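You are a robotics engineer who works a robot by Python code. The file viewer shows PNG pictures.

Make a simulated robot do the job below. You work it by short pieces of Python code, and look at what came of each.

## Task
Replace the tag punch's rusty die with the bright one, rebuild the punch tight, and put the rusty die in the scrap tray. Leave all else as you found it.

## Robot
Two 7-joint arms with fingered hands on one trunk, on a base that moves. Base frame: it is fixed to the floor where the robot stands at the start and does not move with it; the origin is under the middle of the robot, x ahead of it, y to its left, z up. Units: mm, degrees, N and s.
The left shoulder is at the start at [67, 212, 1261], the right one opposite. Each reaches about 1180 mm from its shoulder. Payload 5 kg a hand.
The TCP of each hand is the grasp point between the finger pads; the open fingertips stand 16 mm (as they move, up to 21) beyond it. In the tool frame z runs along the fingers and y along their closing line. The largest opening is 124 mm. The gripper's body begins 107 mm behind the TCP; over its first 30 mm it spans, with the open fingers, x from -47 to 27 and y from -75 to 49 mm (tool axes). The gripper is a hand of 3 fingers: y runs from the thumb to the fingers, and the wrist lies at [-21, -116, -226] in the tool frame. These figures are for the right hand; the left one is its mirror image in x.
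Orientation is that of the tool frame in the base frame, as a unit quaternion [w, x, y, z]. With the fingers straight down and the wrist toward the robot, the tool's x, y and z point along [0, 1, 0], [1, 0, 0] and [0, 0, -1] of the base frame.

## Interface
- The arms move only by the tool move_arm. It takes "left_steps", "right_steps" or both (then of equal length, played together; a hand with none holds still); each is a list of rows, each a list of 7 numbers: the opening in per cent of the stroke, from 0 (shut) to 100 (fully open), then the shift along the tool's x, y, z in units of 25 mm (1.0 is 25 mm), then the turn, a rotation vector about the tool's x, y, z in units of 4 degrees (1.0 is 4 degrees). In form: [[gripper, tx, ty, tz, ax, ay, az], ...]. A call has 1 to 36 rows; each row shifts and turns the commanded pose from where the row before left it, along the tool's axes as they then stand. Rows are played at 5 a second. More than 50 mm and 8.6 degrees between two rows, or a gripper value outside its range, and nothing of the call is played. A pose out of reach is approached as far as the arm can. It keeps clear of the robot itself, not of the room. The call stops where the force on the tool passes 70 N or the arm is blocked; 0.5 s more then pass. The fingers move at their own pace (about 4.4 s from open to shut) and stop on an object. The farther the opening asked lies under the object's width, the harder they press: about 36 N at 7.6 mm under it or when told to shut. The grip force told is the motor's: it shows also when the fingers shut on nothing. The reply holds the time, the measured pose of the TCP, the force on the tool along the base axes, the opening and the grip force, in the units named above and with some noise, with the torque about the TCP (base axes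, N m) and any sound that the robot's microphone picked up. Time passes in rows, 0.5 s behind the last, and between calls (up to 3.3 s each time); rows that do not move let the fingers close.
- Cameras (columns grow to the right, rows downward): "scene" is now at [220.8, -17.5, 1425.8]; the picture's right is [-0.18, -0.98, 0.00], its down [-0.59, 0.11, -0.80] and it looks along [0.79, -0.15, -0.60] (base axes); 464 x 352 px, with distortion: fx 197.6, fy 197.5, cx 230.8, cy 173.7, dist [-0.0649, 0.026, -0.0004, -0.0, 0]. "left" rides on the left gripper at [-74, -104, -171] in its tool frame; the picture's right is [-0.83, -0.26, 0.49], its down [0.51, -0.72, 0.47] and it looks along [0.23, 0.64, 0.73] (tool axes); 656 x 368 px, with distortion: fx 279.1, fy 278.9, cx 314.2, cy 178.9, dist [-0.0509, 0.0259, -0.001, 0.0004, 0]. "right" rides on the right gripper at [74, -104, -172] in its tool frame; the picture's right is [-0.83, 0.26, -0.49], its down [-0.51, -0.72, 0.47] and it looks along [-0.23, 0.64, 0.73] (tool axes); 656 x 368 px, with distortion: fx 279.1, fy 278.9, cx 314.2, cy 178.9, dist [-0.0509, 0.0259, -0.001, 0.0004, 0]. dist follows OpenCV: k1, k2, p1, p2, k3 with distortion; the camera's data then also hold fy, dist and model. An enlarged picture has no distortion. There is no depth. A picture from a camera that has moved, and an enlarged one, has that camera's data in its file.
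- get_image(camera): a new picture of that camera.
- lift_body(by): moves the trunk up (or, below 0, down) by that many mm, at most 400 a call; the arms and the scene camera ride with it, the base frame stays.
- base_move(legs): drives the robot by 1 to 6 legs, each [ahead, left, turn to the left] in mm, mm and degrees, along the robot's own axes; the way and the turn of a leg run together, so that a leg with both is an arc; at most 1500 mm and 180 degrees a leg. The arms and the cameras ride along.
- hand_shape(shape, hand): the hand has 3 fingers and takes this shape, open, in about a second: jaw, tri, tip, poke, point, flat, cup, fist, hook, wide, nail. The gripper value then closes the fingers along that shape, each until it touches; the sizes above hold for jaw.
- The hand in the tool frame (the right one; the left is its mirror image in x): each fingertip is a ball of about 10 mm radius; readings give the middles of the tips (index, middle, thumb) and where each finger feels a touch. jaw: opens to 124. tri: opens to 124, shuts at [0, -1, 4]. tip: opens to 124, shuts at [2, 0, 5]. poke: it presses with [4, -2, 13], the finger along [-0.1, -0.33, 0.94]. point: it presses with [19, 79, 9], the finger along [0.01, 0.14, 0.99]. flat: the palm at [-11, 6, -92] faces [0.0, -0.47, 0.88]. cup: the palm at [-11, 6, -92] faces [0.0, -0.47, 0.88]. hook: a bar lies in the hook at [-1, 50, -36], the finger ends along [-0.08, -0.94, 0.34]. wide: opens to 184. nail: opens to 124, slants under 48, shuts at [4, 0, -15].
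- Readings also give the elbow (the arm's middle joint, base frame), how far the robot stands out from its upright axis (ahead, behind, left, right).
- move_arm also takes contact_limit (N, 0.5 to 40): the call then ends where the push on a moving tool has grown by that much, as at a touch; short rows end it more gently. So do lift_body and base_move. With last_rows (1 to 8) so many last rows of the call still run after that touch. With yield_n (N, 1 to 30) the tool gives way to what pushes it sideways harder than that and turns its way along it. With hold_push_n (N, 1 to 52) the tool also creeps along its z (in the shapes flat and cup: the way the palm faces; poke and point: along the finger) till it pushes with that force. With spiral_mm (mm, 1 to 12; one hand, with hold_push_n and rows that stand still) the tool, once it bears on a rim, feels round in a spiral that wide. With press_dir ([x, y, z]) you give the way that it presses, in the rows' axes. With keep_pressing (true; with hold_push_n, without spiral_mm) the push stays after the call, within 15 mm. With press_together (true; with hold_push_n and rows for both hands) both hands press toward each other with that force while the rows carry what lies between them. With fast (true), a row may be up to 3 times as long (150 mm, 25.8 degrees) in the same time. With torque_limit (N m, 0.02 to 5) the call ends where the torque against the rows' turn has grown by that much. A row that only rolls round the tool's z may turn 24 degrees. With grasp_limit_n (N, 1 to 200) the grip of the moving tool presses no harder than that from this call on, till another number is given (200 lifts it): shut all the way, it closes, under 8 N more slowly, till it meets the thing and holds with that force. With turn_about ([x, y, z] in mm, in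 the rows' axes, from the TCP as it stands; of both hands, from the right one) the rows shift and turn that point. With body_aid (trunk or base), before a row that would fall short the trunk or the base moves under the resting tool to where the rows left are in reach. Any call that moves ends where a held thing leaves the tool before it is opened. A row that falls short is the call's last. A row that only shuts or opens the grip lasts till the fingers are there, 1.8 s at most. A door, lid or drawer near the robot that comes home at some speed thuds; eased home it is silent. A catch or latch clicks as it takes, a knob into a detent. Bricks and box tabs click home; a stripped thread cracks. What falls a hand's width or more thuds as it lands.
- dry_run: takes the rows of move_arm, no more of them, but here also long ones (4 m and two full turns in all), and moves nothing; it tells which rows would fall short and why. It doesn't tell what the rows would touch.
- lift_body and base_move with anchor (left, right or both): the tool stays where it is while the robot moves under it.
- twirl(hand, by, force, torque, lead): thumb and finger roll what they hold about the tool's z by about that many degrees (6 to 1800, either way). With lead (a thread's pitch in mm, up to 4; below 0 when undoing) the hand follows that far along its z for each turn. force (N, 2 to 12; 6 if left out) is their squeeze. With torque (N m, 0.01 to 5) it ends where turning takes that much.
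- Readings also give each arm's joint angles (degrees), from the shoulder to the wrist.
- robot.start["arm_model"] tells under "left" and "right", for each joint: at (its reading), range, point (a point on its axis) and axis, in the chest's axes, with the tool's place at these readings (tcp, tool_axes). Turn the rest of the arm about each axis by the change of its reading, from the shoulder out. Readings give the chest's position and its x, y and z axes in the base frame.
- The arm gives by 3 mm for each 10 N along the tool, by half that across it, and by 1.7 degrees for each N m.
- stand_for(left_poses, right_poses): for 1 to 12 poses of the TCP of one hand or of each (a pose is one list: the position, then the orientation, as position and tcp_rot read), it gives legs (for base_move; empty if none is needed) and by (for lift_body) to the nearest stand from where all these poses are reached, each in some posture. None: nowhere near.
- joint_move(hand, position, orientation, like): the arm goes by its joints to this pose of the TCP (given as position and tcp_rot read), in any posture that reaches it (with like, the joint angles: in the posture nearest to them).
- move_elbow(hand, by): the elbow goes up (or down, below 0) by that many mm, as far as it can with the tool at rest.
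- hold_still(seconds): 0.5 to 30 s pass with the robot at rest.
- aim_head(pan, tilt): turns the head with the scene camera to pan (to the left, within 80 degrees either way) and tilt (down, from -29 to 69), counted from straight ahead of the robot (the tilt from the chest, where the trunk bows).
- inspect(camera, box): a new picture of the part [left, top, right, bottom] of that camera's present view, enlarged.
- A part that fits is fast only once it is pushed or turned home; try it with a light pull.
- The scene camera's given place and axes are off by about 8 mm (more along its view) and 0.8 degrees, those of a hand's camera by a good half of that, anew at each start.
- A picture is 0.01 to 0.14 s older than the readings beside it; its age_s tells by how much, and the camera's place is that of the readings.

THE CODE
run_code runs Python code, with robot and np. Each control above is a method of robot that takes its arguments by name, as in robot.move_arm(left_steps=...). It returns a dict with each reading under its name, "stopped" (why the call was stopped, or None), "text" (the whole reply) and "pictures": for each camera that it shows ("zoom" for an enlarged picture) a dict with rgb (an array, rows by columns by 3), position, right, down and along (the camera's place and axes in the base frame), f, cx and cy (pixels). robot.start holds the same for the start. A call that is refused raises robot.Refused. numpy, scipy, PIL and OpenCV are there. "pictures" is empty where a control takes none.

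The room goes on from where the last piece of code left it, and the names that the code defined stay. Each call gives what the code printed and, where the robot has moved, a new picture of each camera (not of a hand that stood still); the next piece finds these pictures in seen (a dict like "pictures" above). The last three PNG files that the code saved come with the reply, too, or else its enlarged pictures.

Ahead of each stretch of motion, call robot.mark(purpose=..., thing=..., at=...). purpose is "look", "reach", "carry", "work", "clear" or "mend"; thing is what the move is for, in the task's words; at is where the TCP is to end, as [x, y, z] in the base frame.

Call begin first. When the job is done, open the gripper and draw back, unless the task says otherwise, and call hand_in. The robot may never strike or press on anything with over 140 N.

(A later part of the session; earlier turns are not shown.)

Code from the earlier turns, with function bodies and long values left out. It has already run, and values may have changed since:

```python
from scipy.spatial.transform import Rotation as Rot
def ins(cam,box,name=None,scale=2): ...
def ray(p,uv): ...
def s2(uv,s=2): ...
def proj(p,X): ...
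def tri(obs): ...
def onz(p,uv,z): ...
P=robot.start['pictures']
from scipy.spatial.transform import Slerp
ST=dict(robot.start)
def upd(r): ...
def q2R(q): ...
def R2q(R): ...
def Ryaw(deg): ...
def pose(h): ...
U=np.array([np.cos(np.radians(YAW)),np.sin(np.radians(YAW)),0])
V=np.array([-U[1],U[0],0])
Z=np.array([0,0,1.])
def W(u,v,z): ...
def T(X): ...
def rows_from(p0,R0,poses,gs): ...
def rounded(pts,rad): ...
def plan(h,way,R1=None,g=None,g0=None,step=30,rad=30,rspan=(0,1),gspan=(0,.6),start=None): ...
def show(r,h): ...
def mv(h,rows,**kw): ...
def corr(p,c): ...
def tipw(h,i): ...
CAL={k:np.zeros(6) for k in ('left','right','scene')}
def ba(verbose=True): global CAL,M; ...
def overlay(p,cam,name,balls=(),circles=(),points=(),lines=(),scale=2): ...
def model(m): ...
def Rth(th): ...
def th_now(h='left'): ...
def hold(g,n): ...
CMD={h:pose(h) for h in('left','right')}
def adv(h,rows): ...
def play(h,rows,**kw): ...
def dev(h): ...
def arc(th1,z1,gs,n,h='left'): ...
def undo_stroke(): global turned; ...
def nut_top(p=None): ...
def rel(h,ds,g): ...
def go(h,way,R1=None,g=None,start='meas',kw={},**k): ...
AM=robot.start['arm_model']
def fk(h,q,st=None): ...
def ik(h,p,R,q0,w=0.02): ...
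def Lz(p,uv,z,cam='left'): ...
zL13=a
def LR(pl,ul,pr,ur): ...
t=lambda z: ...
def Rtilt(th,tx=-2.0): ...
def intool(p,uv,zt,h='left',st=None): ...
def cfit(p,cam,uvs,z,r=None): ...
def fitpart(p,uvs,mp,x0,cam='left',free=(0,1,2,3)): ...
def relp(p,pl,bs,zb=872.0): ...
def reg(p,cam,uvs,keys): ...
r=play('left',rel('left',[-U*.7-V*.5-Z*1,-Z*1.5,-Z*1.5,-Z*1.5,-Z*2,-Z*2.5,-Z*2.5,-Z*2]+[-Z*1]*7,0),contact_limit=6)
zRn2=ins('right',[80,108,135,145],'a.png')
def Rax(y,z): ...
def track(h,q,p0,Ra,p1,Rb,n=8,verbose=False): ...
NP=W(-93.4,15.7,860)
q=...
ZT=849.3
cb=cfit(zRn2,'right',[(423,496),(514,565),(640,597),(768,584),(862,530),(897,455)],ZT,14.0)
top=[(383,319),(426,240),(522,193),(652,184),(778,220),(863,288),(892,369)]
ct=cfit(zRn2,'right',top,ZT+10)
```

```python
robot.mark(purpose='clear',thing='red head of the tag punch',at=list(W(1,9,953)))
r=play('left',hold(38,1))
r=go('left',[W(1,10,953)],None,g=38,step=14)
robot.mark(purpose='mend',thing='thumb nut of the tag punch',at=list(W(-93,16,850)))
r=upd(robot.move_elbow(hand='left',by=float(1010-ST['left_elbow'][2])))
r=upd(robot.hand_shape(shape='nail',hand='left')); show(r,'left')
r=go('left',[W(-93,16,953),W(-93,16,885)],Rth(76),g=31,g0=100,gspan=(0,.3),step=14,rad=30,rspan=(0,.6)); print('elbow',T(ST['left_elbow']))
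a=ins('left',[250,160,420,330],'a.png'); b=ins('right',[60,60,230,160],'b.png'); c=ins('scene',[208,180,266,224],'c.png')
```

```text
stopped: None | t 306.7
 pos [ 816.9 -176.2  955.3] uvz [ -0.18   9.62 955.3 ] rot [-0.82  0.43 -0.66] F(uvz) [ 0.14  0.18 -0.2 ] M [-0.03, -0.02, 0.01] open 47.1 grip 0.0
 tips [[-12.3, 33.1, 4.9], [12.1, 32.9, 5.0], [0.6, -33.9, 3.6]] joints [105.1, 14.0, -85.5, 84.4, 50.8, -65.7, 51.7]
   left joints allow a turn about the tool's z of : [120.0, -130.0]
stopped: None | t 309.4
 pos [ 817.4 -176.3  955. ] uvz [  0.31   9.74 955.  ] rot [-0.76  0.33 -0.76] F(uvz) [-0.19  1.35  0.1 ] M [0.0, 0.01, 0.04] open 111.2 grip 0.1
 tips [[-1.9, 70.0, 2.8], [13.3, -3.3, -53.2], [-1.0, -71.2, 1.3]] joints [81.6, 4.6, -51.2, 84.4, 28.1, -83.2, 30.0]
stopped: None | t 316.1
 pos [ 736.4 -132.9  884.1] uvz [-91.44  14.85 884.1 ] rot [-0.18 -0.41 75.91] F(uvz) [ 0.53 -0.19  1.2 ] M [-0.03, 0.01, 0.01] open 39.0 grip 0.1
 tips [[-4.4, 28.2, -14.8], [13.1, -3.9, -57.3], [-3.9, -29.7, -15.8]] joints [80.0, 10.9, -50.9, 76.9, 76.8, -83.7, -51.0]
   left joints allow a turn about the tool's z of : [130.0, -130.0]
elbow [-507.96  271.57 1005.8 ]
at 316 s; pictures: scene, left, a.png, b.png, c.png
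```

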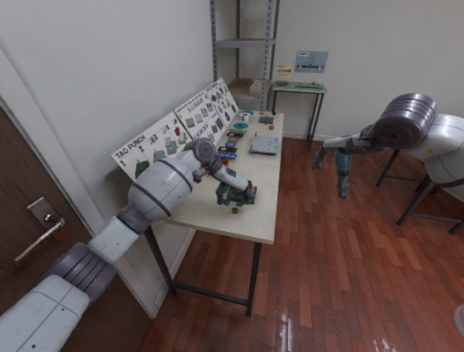

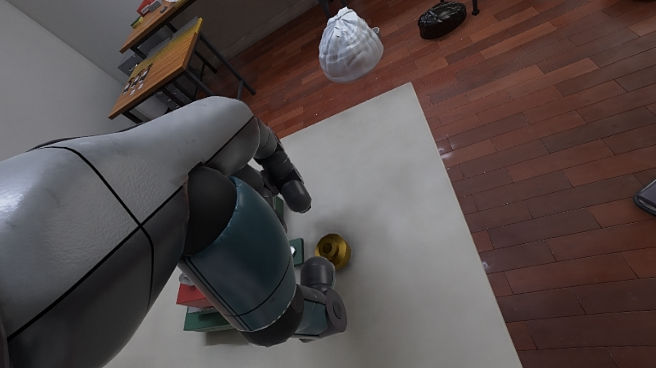

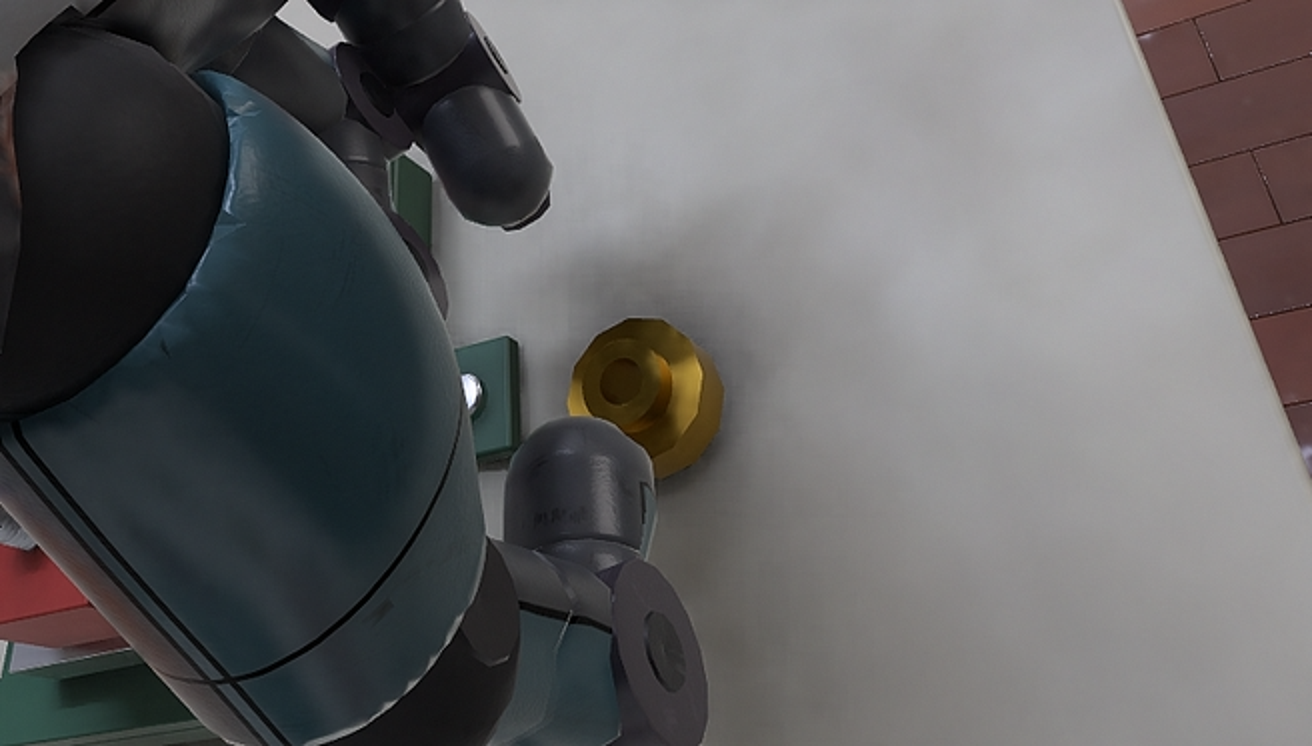

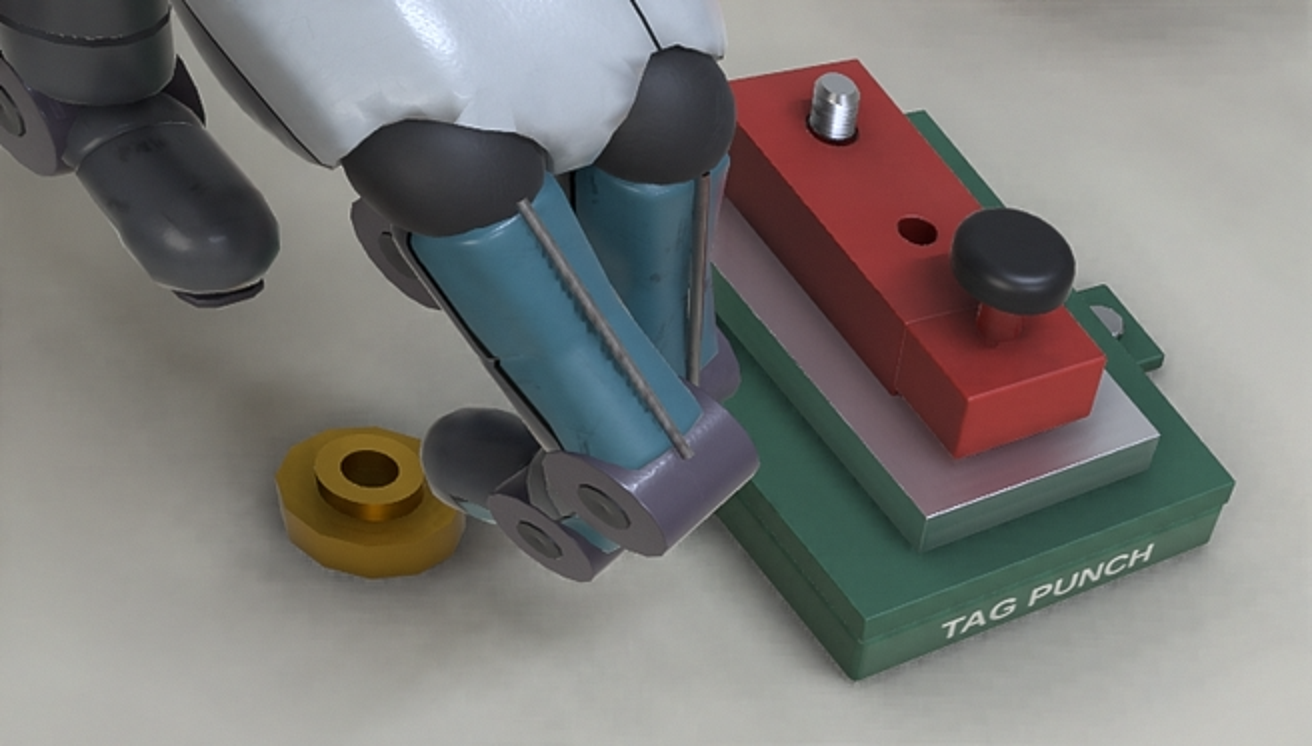

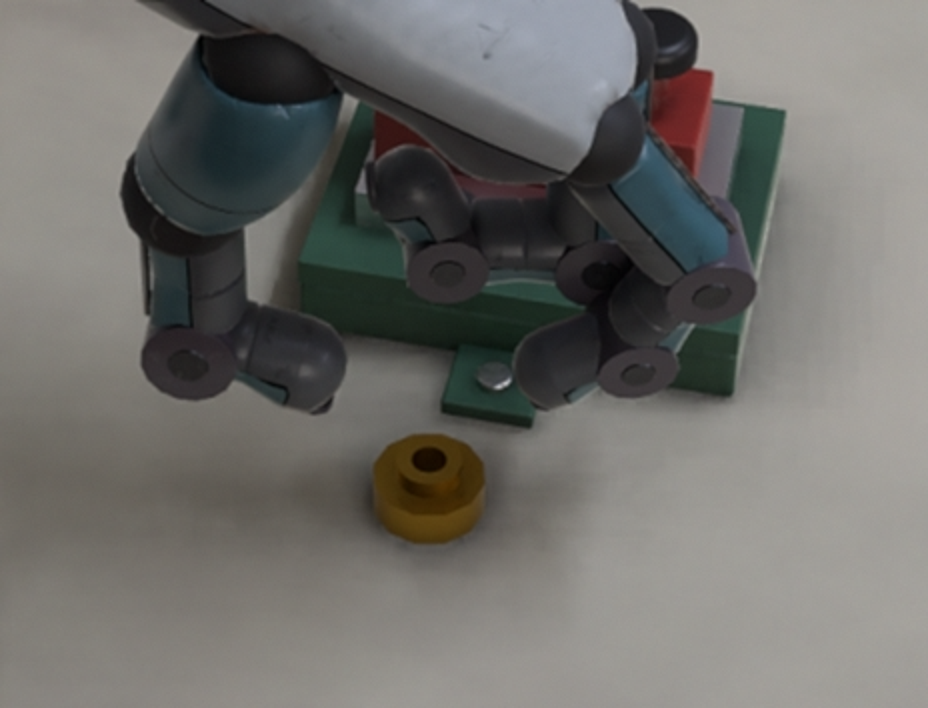

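```python
n1=Lz(a,(622,381),ZT+15); print(n1,LR(a,(622,381),b,(369,467)))
CMD['left']=pose('left'); Rn=Rtilt(76,-0.7)
tg=W(n1[0],n1[1],0)-Rth(76).apply([-4.2,-0.4,0])
rows=rows_from(*CMD['left'],[(tg+z*Z,Rn) for z in (882,877.5,872.5,867.5,862.5,857.5,853.5,851)],[31]*8)
r=play('left',rows,contact_limit=3); show(r,'left')
a=ins('left',[270,180,380,290],'a.png'); b=ins('right',[60,85,160,160],'b.png'); c=ins('scene',[215,192,257,224],'c.png')
```

```text
[-93.2   16.85 864.3 ] (array([-93.27,  16.06, 862.33]), [0.9, 0.9])
stopped: None | t 318.1
 pos [ 738.7 -132.3  851. ] uvz [-89.61  16.36 851.  ] rot [-0.62  0.05 75.91] F(uvz) [-0.54 -0.03  0.6 ] M [-0.04, -0.01, -0.03] open 39.0 grip 0.0
 tips [[-4.4, 28.2, -14.8], [13.1, -3.9, -57.3], [-3.9, -29.7, -15.8]] joints [78.3, 10.7, -51.4, 75.2, 75.7, -81.6, -53.6]
   left joints allow a turn about the tool's z of : [120.0, -160.0]
at 318 s; pictures: scene, left, a.png, b.png, c.png
```

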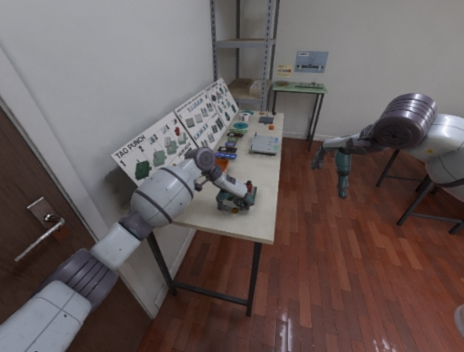

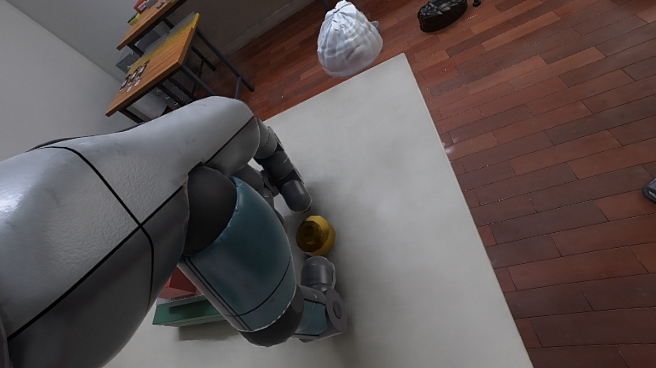

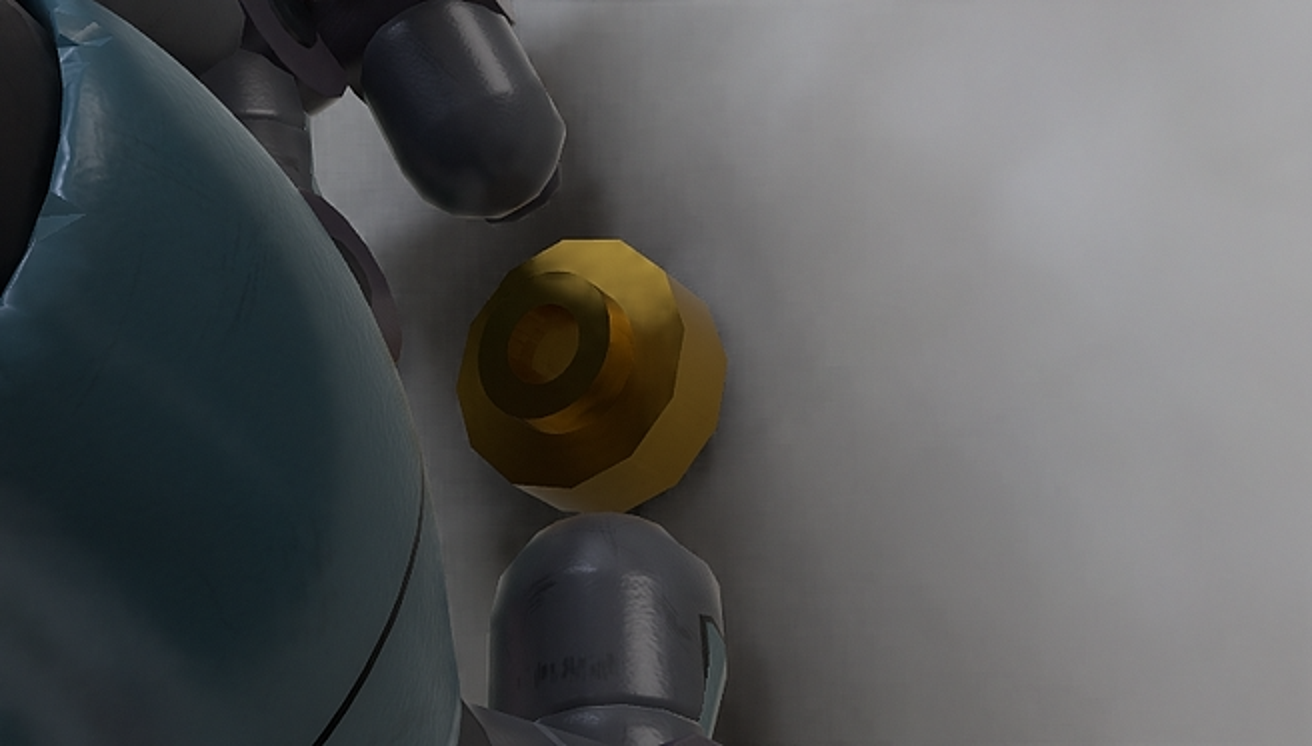

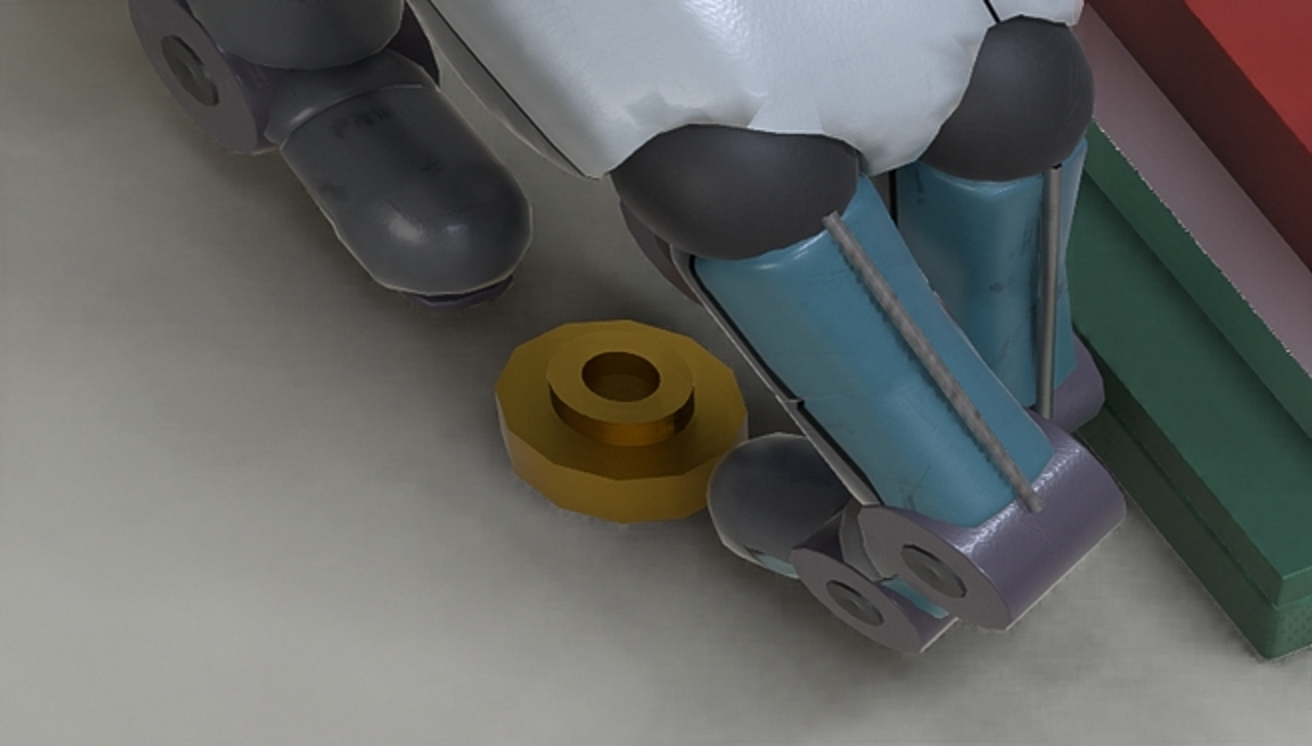

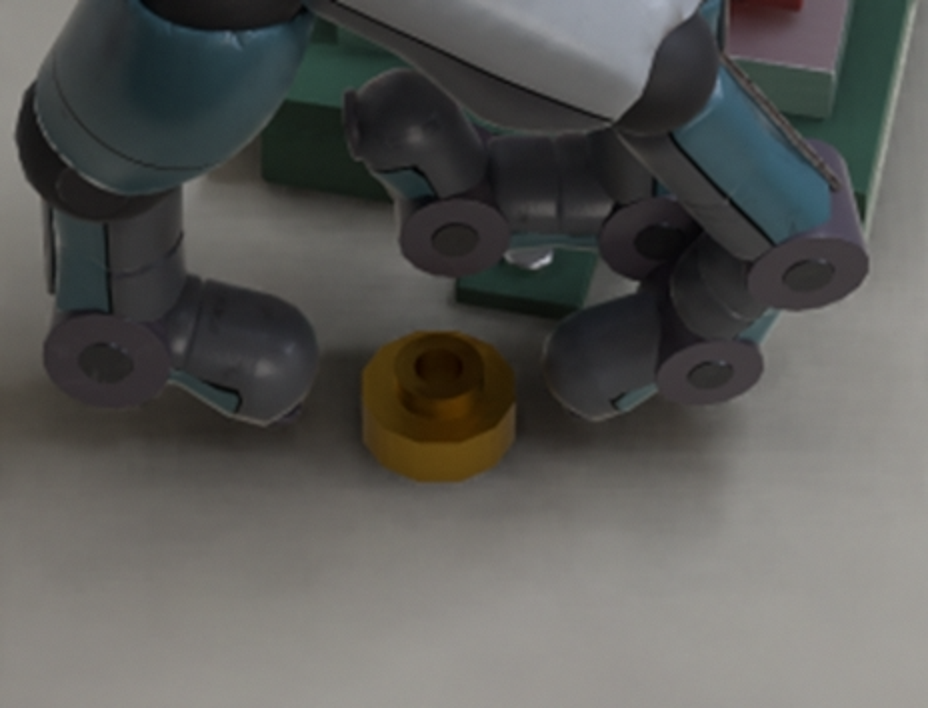

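```python
qL=corr(a,CAL['left']);qR=corr(b,CAL['right']);qS=corr(c,CAL['scene'])
Xn=onz(qL,s2((544,345)),ZT+15)
for q,uv in ((qR,(620,376)),(qS,(438,367))):
    d=np.array(s2(uv))-proj(q,Xn)[0]; q['cx']+=d[0]; q['cy']+=d[1]
P_,R_=pose('left'); tl=lambda X:R_.inv().apply(X-P_)
print('nut',tl(Xn))
for n,ul,ur,us in (('index',(478,132),(785,503),(592,368)),('thumb',(606,625),(440,210),(262,365))):
    X,e=tri([(qL,s2(ul)),(qR,s2(ur)),(qS,s2(us))]); print(n,tl(X),e)
```

```text
nut [ -4.    -2.63 -13.35]
index [ -4.39  24.9  -13.84] [0.6, 0.0, 0.7]
thumb [ -2.83 -33.61 -15.  ] [0.6, 1.2, 1.3]
at 318 s; pictures: none, as the robot has not moved
```

```python
r=play('left',[[31,-.3/25,0,1.5/25,0,0,0]]+[[31,0,0,1.1/25,0,0,0]]*8,contact_limit=3); show(r,'left')
r=play('left',hold(0,5),grasp_limit_n=5,hold_push_n=3); show(r,'left')
a=ins('left',[270,180,380,290],'a.png'); b=ins('right',[60,85,160,160],'b.png'); c=ins('scene',[215,192,257,224],'c.png')
```

```text
stopped: stopped in row 8 (left hand): the force on the tool changed by as much as was asked; the commanded pose now lies on the row's line, as far along as the tool got | t 320.2
 pos [ 740.6 -131.6  845.6] uvz [-88.18  17.8  845.6 ] rot [-0.62  0.05 75.91] F(uvz) [0.06 0.58 1.9 ] M [-0.05, 0.04, -0.02] open 38.2 grip 0.1
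 tips [[-4.4, 28.2, -14.8], [13.1, -3.9, -57.3], [-3.9, -29.7, -15.8]] joints [78.0, 10.6, -51.4, 74.9, 75.6, -81.3, -54.0]
   left_touch : [[-8.4, 23.6, -3.8], None, None]
   left joints allow a turn about the tool's z of : [120.0, -160.0]
   stopped in row 8 (left hand) : the force on the tool changed by as much as was asked; the commanded pose now lies on the row's line, as far along as the tool got
stopped: None | t 322.2
 pos [ 738.7 -130.3  845.2] uvz [-90.46  18.17 845.2 ] rot [-0.55 -0.06 75.91] F(uvz) [0.54 0.03 4.8 ] M [0.0, 0.02, 0.0] open 20.9 grip 5.1
 tips [[-5.5, 19.4, -15.1], [11.9, -2.8, -68.5], [-3.2, -22.0, -16.2]] joints [78.0, 10.7, -51.4, 74.9, 75.6, -81.3, -54.1]
   left_mean force : [0.09, -0.45, 2.39]
   left_touch : [[-5.4, 11.9, -10.3], None, [-4.1, -14.2, -15.6]]
   right_mean force : [0.24, -0.01, -0.05]
   left joints allow a turn about the tool's z of : [120.0, -160.0]
at 322 s; pictures: scene, left, a.png, b.png, c.png
```

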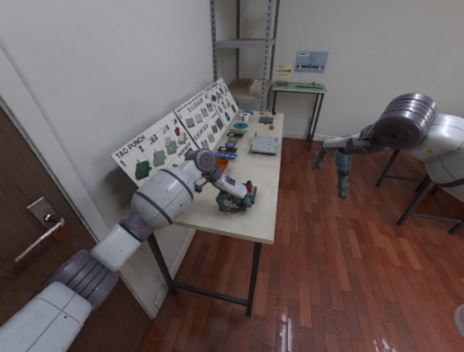

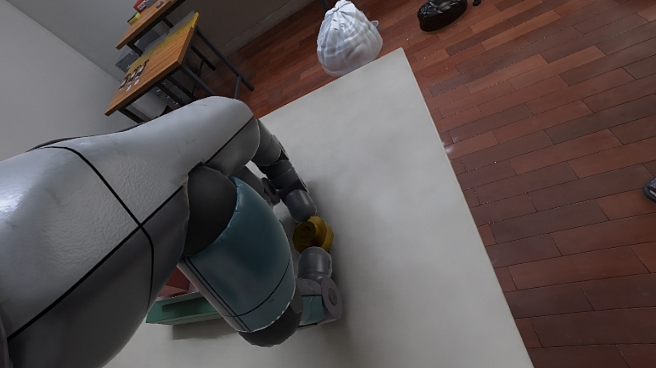

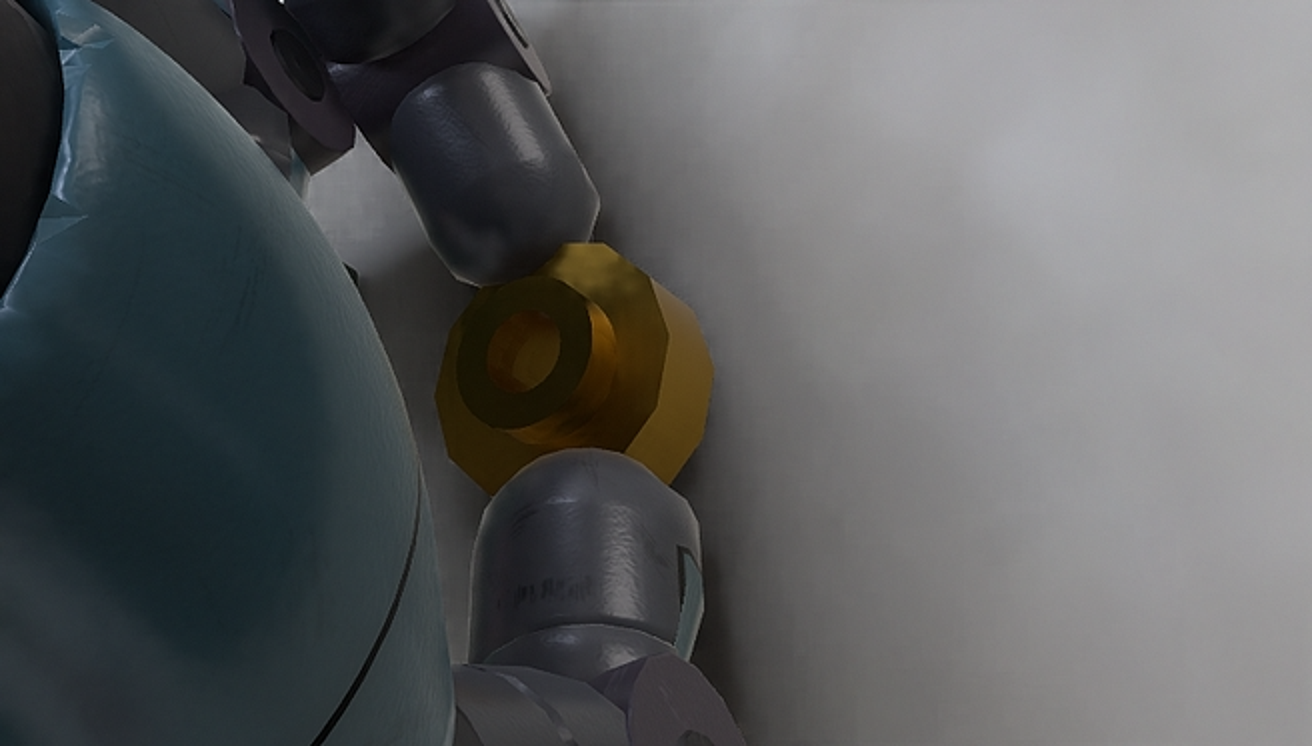

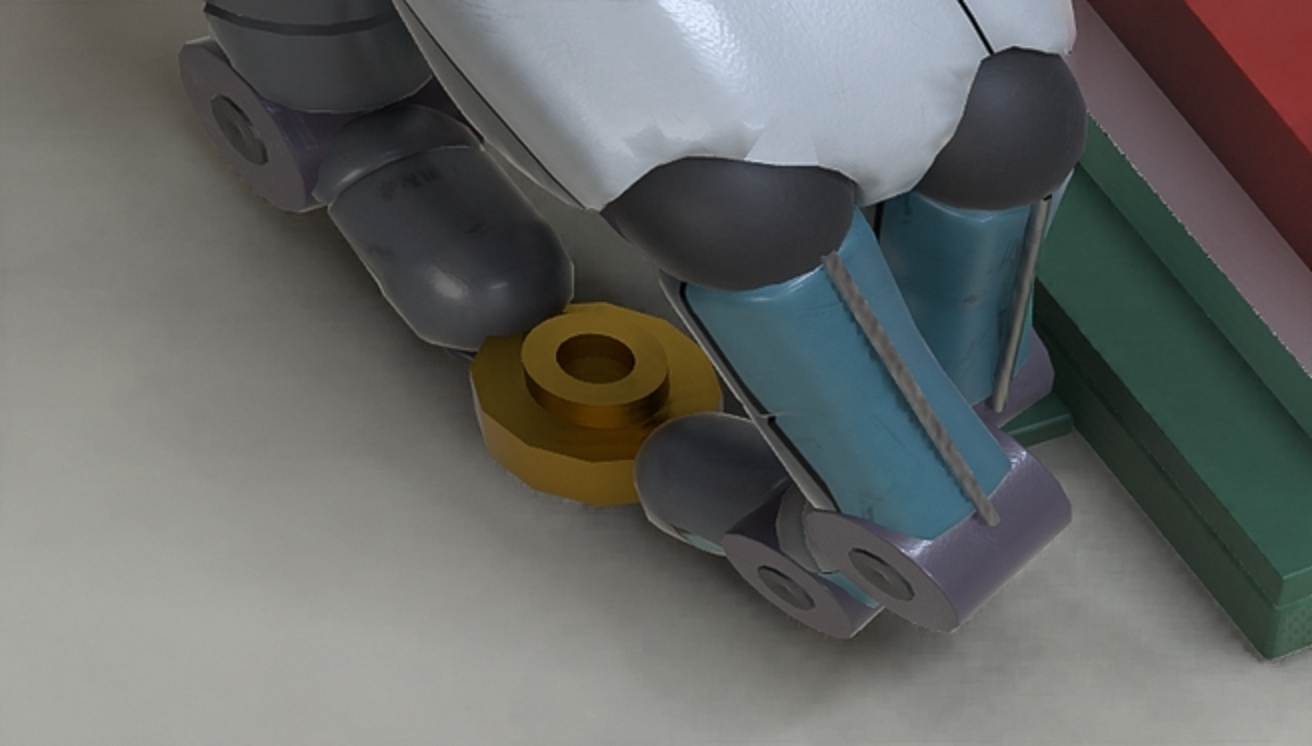

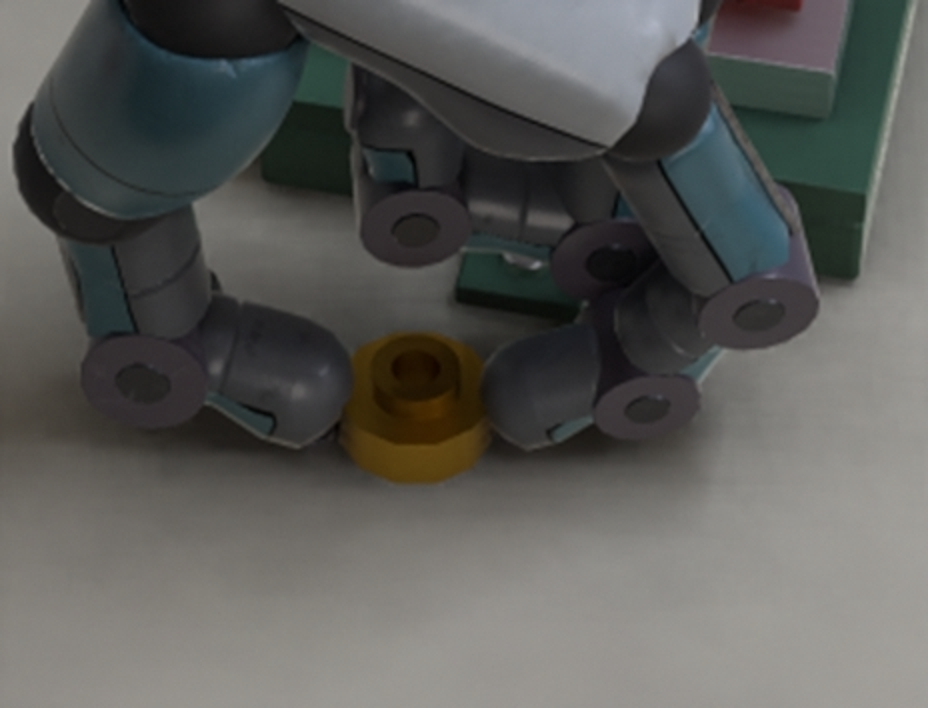

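```python
zLn0=a
r=play('left',rel('left',[Z*2,Z*4,Z*4,Z*3],0)); show(r,'left')
a=ins('left',[270,180,380,290],'a.png'); c=ins('scene',[215,192,257,224],'c.png')
```

```text
stopped: None | t 323.5
 pos [ 739.7 -131.7  856.1] uvz [-88.96  17.33 856.1 ] rot [-0.55 -0.06 75.91] F(uvz) [-0.56 -0.7  -0.9 ] M [-0.04, -0.03, 0.01] open 20.5 grip 4.9
 tips [[-4.8, 19.3, -13.1], [11.9, -2.8, -68.5], [-3.2, -22.0, -16.2]] joints [78.5, 10.8, -51.1, 75.5, 75.7, -82.0, -53.4]
   left_touch : [[-4.7, 11.2, -14.2], None, [-4.0, -14.5, -14.0]]
   left joints allow a turn about the tool's z of : [120.0, -160.0]
at 323 s; pictures: scene, left, a.png, c.png
```

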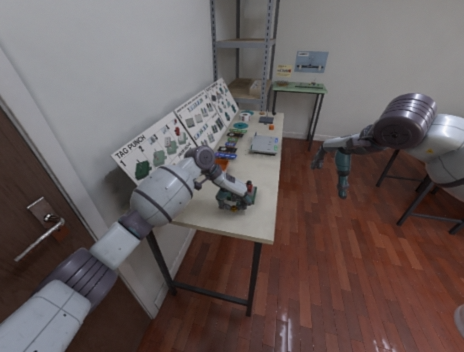

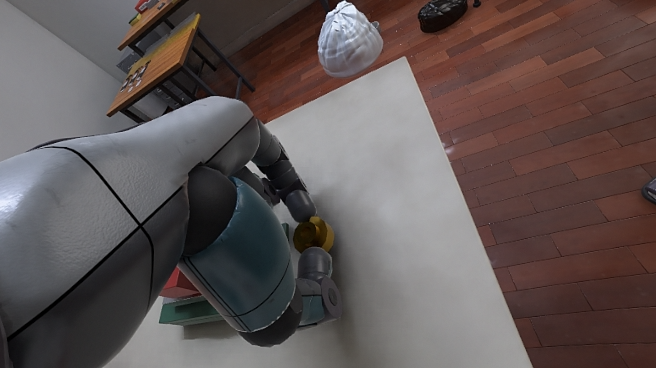

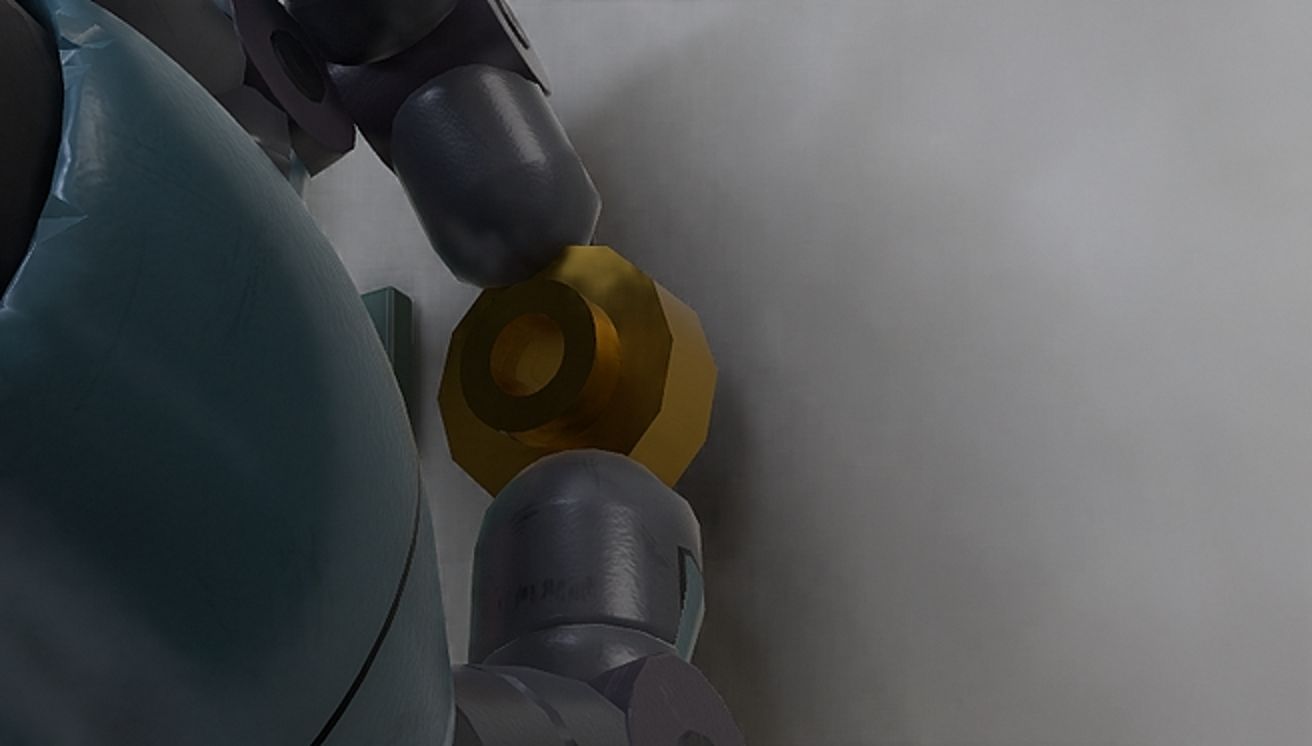

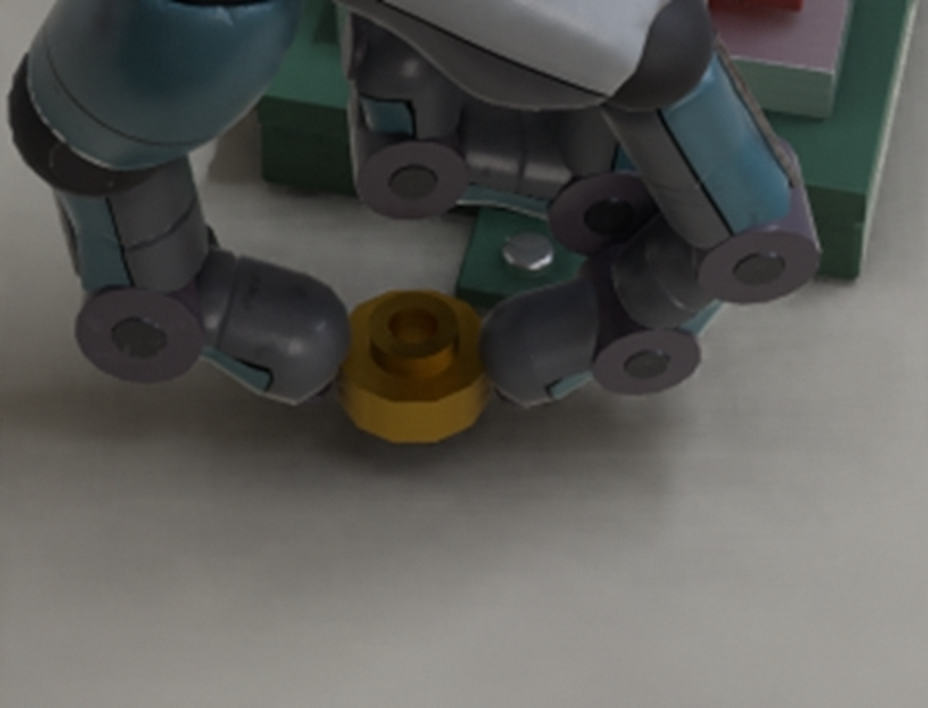

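```python
qS0=corr(P['scene'],CAL['scene']); print('other table legs',[T(onz(qS0,uv,0)) for uv in [(377,186),(398,225),(452,233)]])
az=8; zl=-V*np.cos(np.radians(az))+U*np.sin(np.radians(az)); fw=np.cross(zl,-Z)
H=W(-92,48,968); RL=Rax(-Z,zl); RR=Rax(fw,-zl)
def plan_n(h,way,R1,g,n,g0=None,rad=30,rspan=(0,1),gspan=(0,.6)):
    p0,R0=pose(h); pl=rounded([p0]+list(way),rad); s=np.r_[0,np.cumsum(np.linalg.norm(np.diff(pl,axis=0),axis=1))]; L=s[-1]
    t=np.arange(1,n+1)/n; e=t*t*(3-2*t); sl=Slerp([0,1],Rot.concatenate([R0,R1]))
    poses=[(np.array([np.interp(x*L,s,pl[:,k]) for k in range(3)]), sl(np.clip((x-rspan[0])/(rspan[1]-rspan[0]),0,1))) for x in e]
    gs=[g]*n if g0 is None else [g0+(g-g0)*np.clip((x-gspan[0])/(gspan[1]-gspan[0]),0,1) for x in e]
    return rows_from(p0,R0,poses,gs),poses
rowsL,pL=plan_n('left',[W(-92,22,915),H],RL,0,30,rspan=(.15,1))
NUTL=np.array([-4.2,-1.5,-4.4]); RT_=H+RL.apply(NUTL)-2.2*fw
rowsR,pR=plan_n('right',[RT_+zl*130+Z*25,RT_+zl*45],RR,34,30,g0=100,rspan=(0,.85),rad=70)
print(robot.dry_run(left_steps=rowsL,right_steps=rowsR)['text'])
for h,ps in (('left',pL),('right',pR)):
    q=np.array(ST[h+'_joint angles'])
    for i,(p,R) in enumerate(ps):
        q,e=ik(h,p,R,q)
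        if i%5==4:
            k=fk(h,q)[2]; sx=-1 if h=='left' else 1
            low=min((p+R.apply([sx*x,y,z]))[2] for x in (-37,31) for y in (-65,78) for z in (-100,-4 if h=='left' else 16))
            print(h,i,q.round(0),round(e,1),'tcp',T(p).round(0),'elbow',T(k[3]).round(0),'wrist',T(k[5]).round(0),'low',round(low))
```

```text
other table legs [array([ 1418.09, -1319.73,     0.  ]), array([  843.67, -1318.78,     0.  ]), array([  853.87, -1744.79,     0.  ])]
every row is in reach
left fingertips at the last pose, as now bent (base frame): [[758.0, -90.0, 949.0], [758.0, -33.0, 971.0], [757.0, -87.0, 991.0]]
right fingertips at the last pose, as now bent (base frame): [[809.0, -159.0, 980.0], [810.0, -158.0, 955.0], [671.0, -119.0, 971.0]]
left 4 [ 79.  11. -51.  76.  76. -83. -53.] 0.0 tcp [-89.  18. 865.] elbow [-511.  267.  996.] wrist [ -98.  137. 1089.] low 868
left 9 [ 81.   9. -49.  70.  78. -87. -34.] 0.0 tcp [-91.  20. 886.] elbow [-494.  258. 1012.] wrist [ -73.  152. 1103.] low 877
left 14 [ 82.   7. -45.  61.  82. -93.   8.] 0.0 tcp [-92.  25. 914.] elbow [-483.  251. 1021.] wrist [ -48.  202. 1091.] low 863
left 19 [ 78.  10. -40.  65.  86. -95.  56.] 0.0 tcp [-92.  35. 941.] elbow [-513.  269.  996.] wrist [ -77.  251. 1074.] low 859
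left 24 [ 73.  14. -36.  75.  87. -93.  97.] 0.0 tcp [-92.  44. 960.] elbow [-553.  286.  966.] wrist [-124.  268. 1076.] low 877
left 29 [ 71.  15. -34.  79.  87. -92. 115.] 0.0 tcp [-92.  48. 968.] elbow [-568.  291.  956.] wrist [-144.  268. 1084.] low 890
right 4 [  50.   74.  -15.  125. -116.   73. -137.] 0.0 tcp [ -87. -254. 1054.] elbow [-390. -717. 1147.] wrist [-176. -349. 1273.] low 1032
right 9 [  41.   69.   -9.  122. -112.   60. -131.] 0.0 tcp [ -83. -202. 1037.] elbow [-403. -710. 1102.] wrist [-159. -360. 1221.] low 1002
right 14 [  34.   57.   -6.  118. -109.   45. -127.] 0.0 tcp [ -77. -134. 1014.] elbow [-429. -670. 1004.] wrist [-147. -352. 1126.] low 971
right 19 [  30.   41.   -6.  113. -102.   31. -130.] 0.0 tcp [-77. -66. 992.] elbow [-471. -596.  904.] wrist [-153. -307. 1013.] low 951
right 24 [  31.   32.   -9.  109.  -98.   24. -135.] 0.0 tcp [-81. -13. 976.] elbow [-493. -534.  857.] wrist [-165. -252.  954.] low 939
right 29 [  32.   30.  -11.  108. -101.   24. -134.] 0.0 tcp [-84.   8. 970.] elbow [-491. -517.  850.] wrist [-168. -231.  948.] low 932
at 323 s; pictures: scene
```

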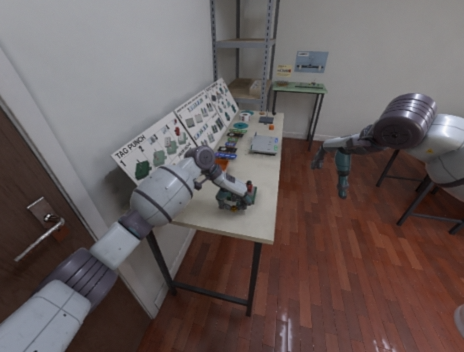

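```python
robot.mark(purpose='mend',thing='thumb nut of the tag punch',at=list(H))
r=upd(robot.hand_shape(shape='tri',hand='right'))
rowsL,pL=plan_n('left',[W(-92,22,920),H],RL,0,32,rspan=(.22,1))
rowsR,pR=plan_n('right',[RT_+zl*130+Z*25,RT_+zl*45],RR,34,32,g0=100,rspan=(0,.85),rad=70)
r=upd(robot.move_arm(left_steps=rowsL,right_steps=rowsR)); show(r,'left'); show(r,'right'); print(T(ST['left_elbow']))
CMD={h:pose(h) for h in('left','right')}
a=ins('left',[240,150,420,330],'a.png'); b=ins('right',[240,150,420,330],'b.png'); c=ins('scene',[195,150,265,205],'c.png')
```

```text
Traceback (most recent call last):
  File "code78", line 6, in <module>
    r=upd(robot.move_arm(left_steps=rowsL,right_steps=rowsR)); show(r,'left'); show(r,'right'); print(T(ST['left_elbow']))
          ~~~~~~~~~~~~~~^^^^^^^^^^^^^^^^^^^^^^^^^^^^^^^^^^^^
Refused: row 11 steps farther than a row can; nothing moved
at 324 s; pictures: scene
```

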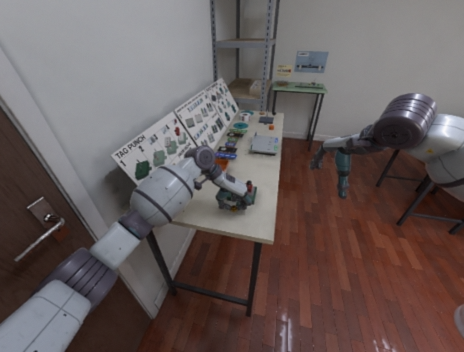

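```python
def trap(n,i0,i1,ramp=3):
    w=np.zeros(n); m=i1-i0; w[i0:i1]=np.minimum(1,np.minimum(np.arange(1,m+1),np.arange(m,0,-1))/(ramp+1)); e=np.cumsum(w)/w.sum(); return np.clip(e,0,1)
BOX=[((-196,-150,800),(1100,461,850)),((-66,-6,850),(72,20,857)),((-42,-54,850),(49,62,874)),((-26,-44,874),(32,52,886)),((-13,-36,886),(20,50,908)),((-10,-34,908),(16,-8,931)),((-1,28,908),(8,37,920))]
def clear(h,p,R,ymax=76,zmax=-3):
    sx=-1 if h=='left' else 1
    L=[[sx*x,y,z] for x in np.linspace(-37,31,5) for y in np.linspace(-66,ymax,9) for z in np.linspace(-137,zmax,9)]
    X=T(p+R.apply(L)); return min(np.linalg.norm(np.maximum(0,np.maximum(np.array(lo)-X,X-np.array(hi))),axis=1).min() for lo,hi in BOX)
n=36; p0,R0_=pose('left'); sl=Slerp([0,1],Rot.concatenate([R0_,RL]))
er=trap(n,7,36); ez=trap(n,0,16,4); ev=trap(n,8,30,5)
pL=[(p0+(H-p0)*np.array([b_,b_,a_]),sl(c_)) for a_,b_,c_ in zip(ez,ev,er)]
rowsL=rows_from(p0,R0_,pL,[0]*n); print('max turn',max(np.linalg.norm(w[4:])*4 for w in rowsL))
rowsR,pR=plan_n('right',[RT_+zl*130+Z*25,RT_+zl*55],RR,34,n,g0=100,rspan=(0,.85),rad=70)
print([round(clear('left',*x)) for x in pL]); print([round(clear('right',*x,ymax=65,zmax=17)) for x in pR])
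def cloud(h,p,R,ymax,zmax):
    sx=-1 if h=='left' else 1
    return p+R.apply([[sx*x,y,z] for x in np.linspace(-37,31,5) for y in np.linspace(-66,ymax,9) for z in np.linspace(-137,zmax,9)])
from scipy.spatial.distance import cdist
print([round(cdist(cloud('left',*x,76,-3),cloud('right',*y,65,17)).min()) for x,y in zip(pL,pR)])
q=np.array(ST['left_joint angles'])
for i,(p,R) in enumerate(pL):
    q,e=ik('left',p,R,q)
    if i%6==5: k=fk('left',q)[2]; print(q.round(0),T(k[3]).round(0),T(k[5]).round(0))
print(robot.dry_run(left_steps=rowsL,right_steps=rowsR)['text'][:200])
```

```text
max turn 6.768534852259664
[0, 0, 0, 4, 9, 15, 23, 24, 23, 18, 13, 12, 12, 11, 10, 14, 17, 17, 14, 14, 12, 15, 18, 21, 21, 19, 20, 16, 16, 21, 23, 24, 25, 25, 26, 27]
[206, 205, 204, 203, 201, 199, 195, 189, 182, 175, 167, 160, 153, 145, 138, 129, 118, 106, 93, 80, 66, 53, 41, 30, 22, 19, 17, 14, 12, 9, 7, 6, 6, 4, 3, 3]
[172, 169, 165, 159, 153, 146, 139, 132, 124, 115, 106, 98, 93, 89, 86, 84, 84, 84, 85, 82, 77, 73, 68, 64, 60, 57, 52, 49, 47, 44, 41, 39, 38, 37, 37, 37]
[ 80.  11. -50.  77.  77. -84. -51.] [-505.  271. 1007.] [ -98.  136. 1118.]
[ 85.   9. -48.  72.  80. -90. -29.] [-481.  265. 1038.] [ -71.  153. 1166.]
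[ 86.   8. -45.  64.  83. -95.   4.] [-473.  260. 1046.] [ -48.  200. 1153.]
[ 82.  10. -41.  63.  86. -96.  40.] [-494.  271. 1024.] [ -61.  247. 1115.]
[ 76.  13. -37.  71.  88. -95.  81.] [-535.  287.  986.] [-104.  272. 1088.]
[ 71.  16. -35.  79.  88. -91. 115.] [-568.  295.  958.] [-144.  268. 1084.]
every row is in reach
left fingertips at the last pose, as now bent (base frame): [[759.0, -90.0, 949.0], [758.0, -33.0, 971.0], [758.0, -87.0, 991.0]]
right fingertips at the last pose, as now bent (
at 324 s; pictures: scene
```

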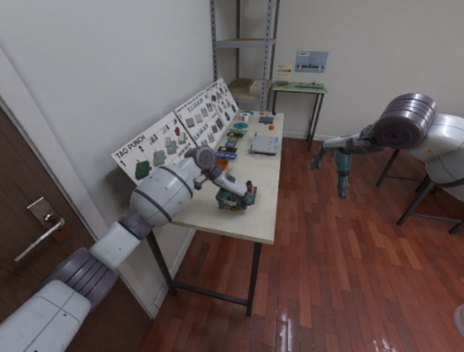

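```python
H=W(-92,48,978); RT_=H+RL.apply(NUTL)-2.2*fw
pL=[(p0+(H-p0)*np.array([b_,b_,a_]),sl(c_)) for a_,b_,c_ in zip(ez,ev,er)]
rowsL=rows_from(p0,R0_,pL,[0]*n)
rowsR,pR=plan_n('right',[RT_+zl*130+Z*25,RT_+zl*42],RR,34,n,g0=100,rspan=(0,.85),rad=70)
robot.mark(purpose='mend',thing='thumb nut of the tag punch',at=list(H))
r=upd(robot.move_arm(left_steps=rowsL,right_steps=rowsR)); show(r,'left'); show(r,'right'); print(T(ST['left_elbow']))
CMD={h:pose(h) for h in('left','right')}
a=ins('left',[240,150,420,330],'a.png'); b=ins('right',[240,150,420,330],'b.png'); c=ins('scene',[195,150,265,205],'c.png')
```

```text
stopped: None | t 331.8
 pos [ 751.  -102.9  977.7] uvz [-90.89  48.21 977.7 ] rot [ 65.98 -75.24 -75.03] F(uvz) [ 0.85 -0.16 -0.5 ] M [0.01, 0.03, 0.03] open 20.5 grip 5.0
 tips [[-4.8, 19.3, -13.1], [12.2, -2.5, -68.9], [-2.3, -24.3, -16.4]] joints [74.2, 18.8, -40.4, 79.2, 93.3, -87.6, 115.2]
   left_touch : [[-3.2, 10.6, -14.1], None, [-3.6, -14.1, -14.3]]
   left joints allow a turn about the tool's z of : [200.0, -80.0]
   right joints allow a turn about the tool's z of : [360.0, 0.0]
stopped: None | t 331.8
 pos [ 739.4 -138.9  981.4] uvz [-86.19  10.68 981.4 ] rot [ 6.4  90.13 -6.39] F(uvz) [ 0.6  -1.05  0.8 ] M [0.01, -0.03, -0.01] open 42.2 grip 0.1
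 tips [[13.7, 30.8, 5.0], [-12.3, 30.3, 5.5], [-0.4, -31.4, 3.8]] joints [32.5, 31.2, -11.7, 109.3, -102.9, 23.0, -130.9]
   left_touch : [[-3.2, 10.6, -14.1], None, [-3.6, -14.1, -14.3]]
   left joints allow a turn about the tool's z of : [200.0, -80.0]
   right joints allow a turn about the tool's z of : [360.0, 0.0]
[-568.8   315.91  979.3 ]
at 332 s; pictures: scene, right, left, a.png, b.png, c.png
```

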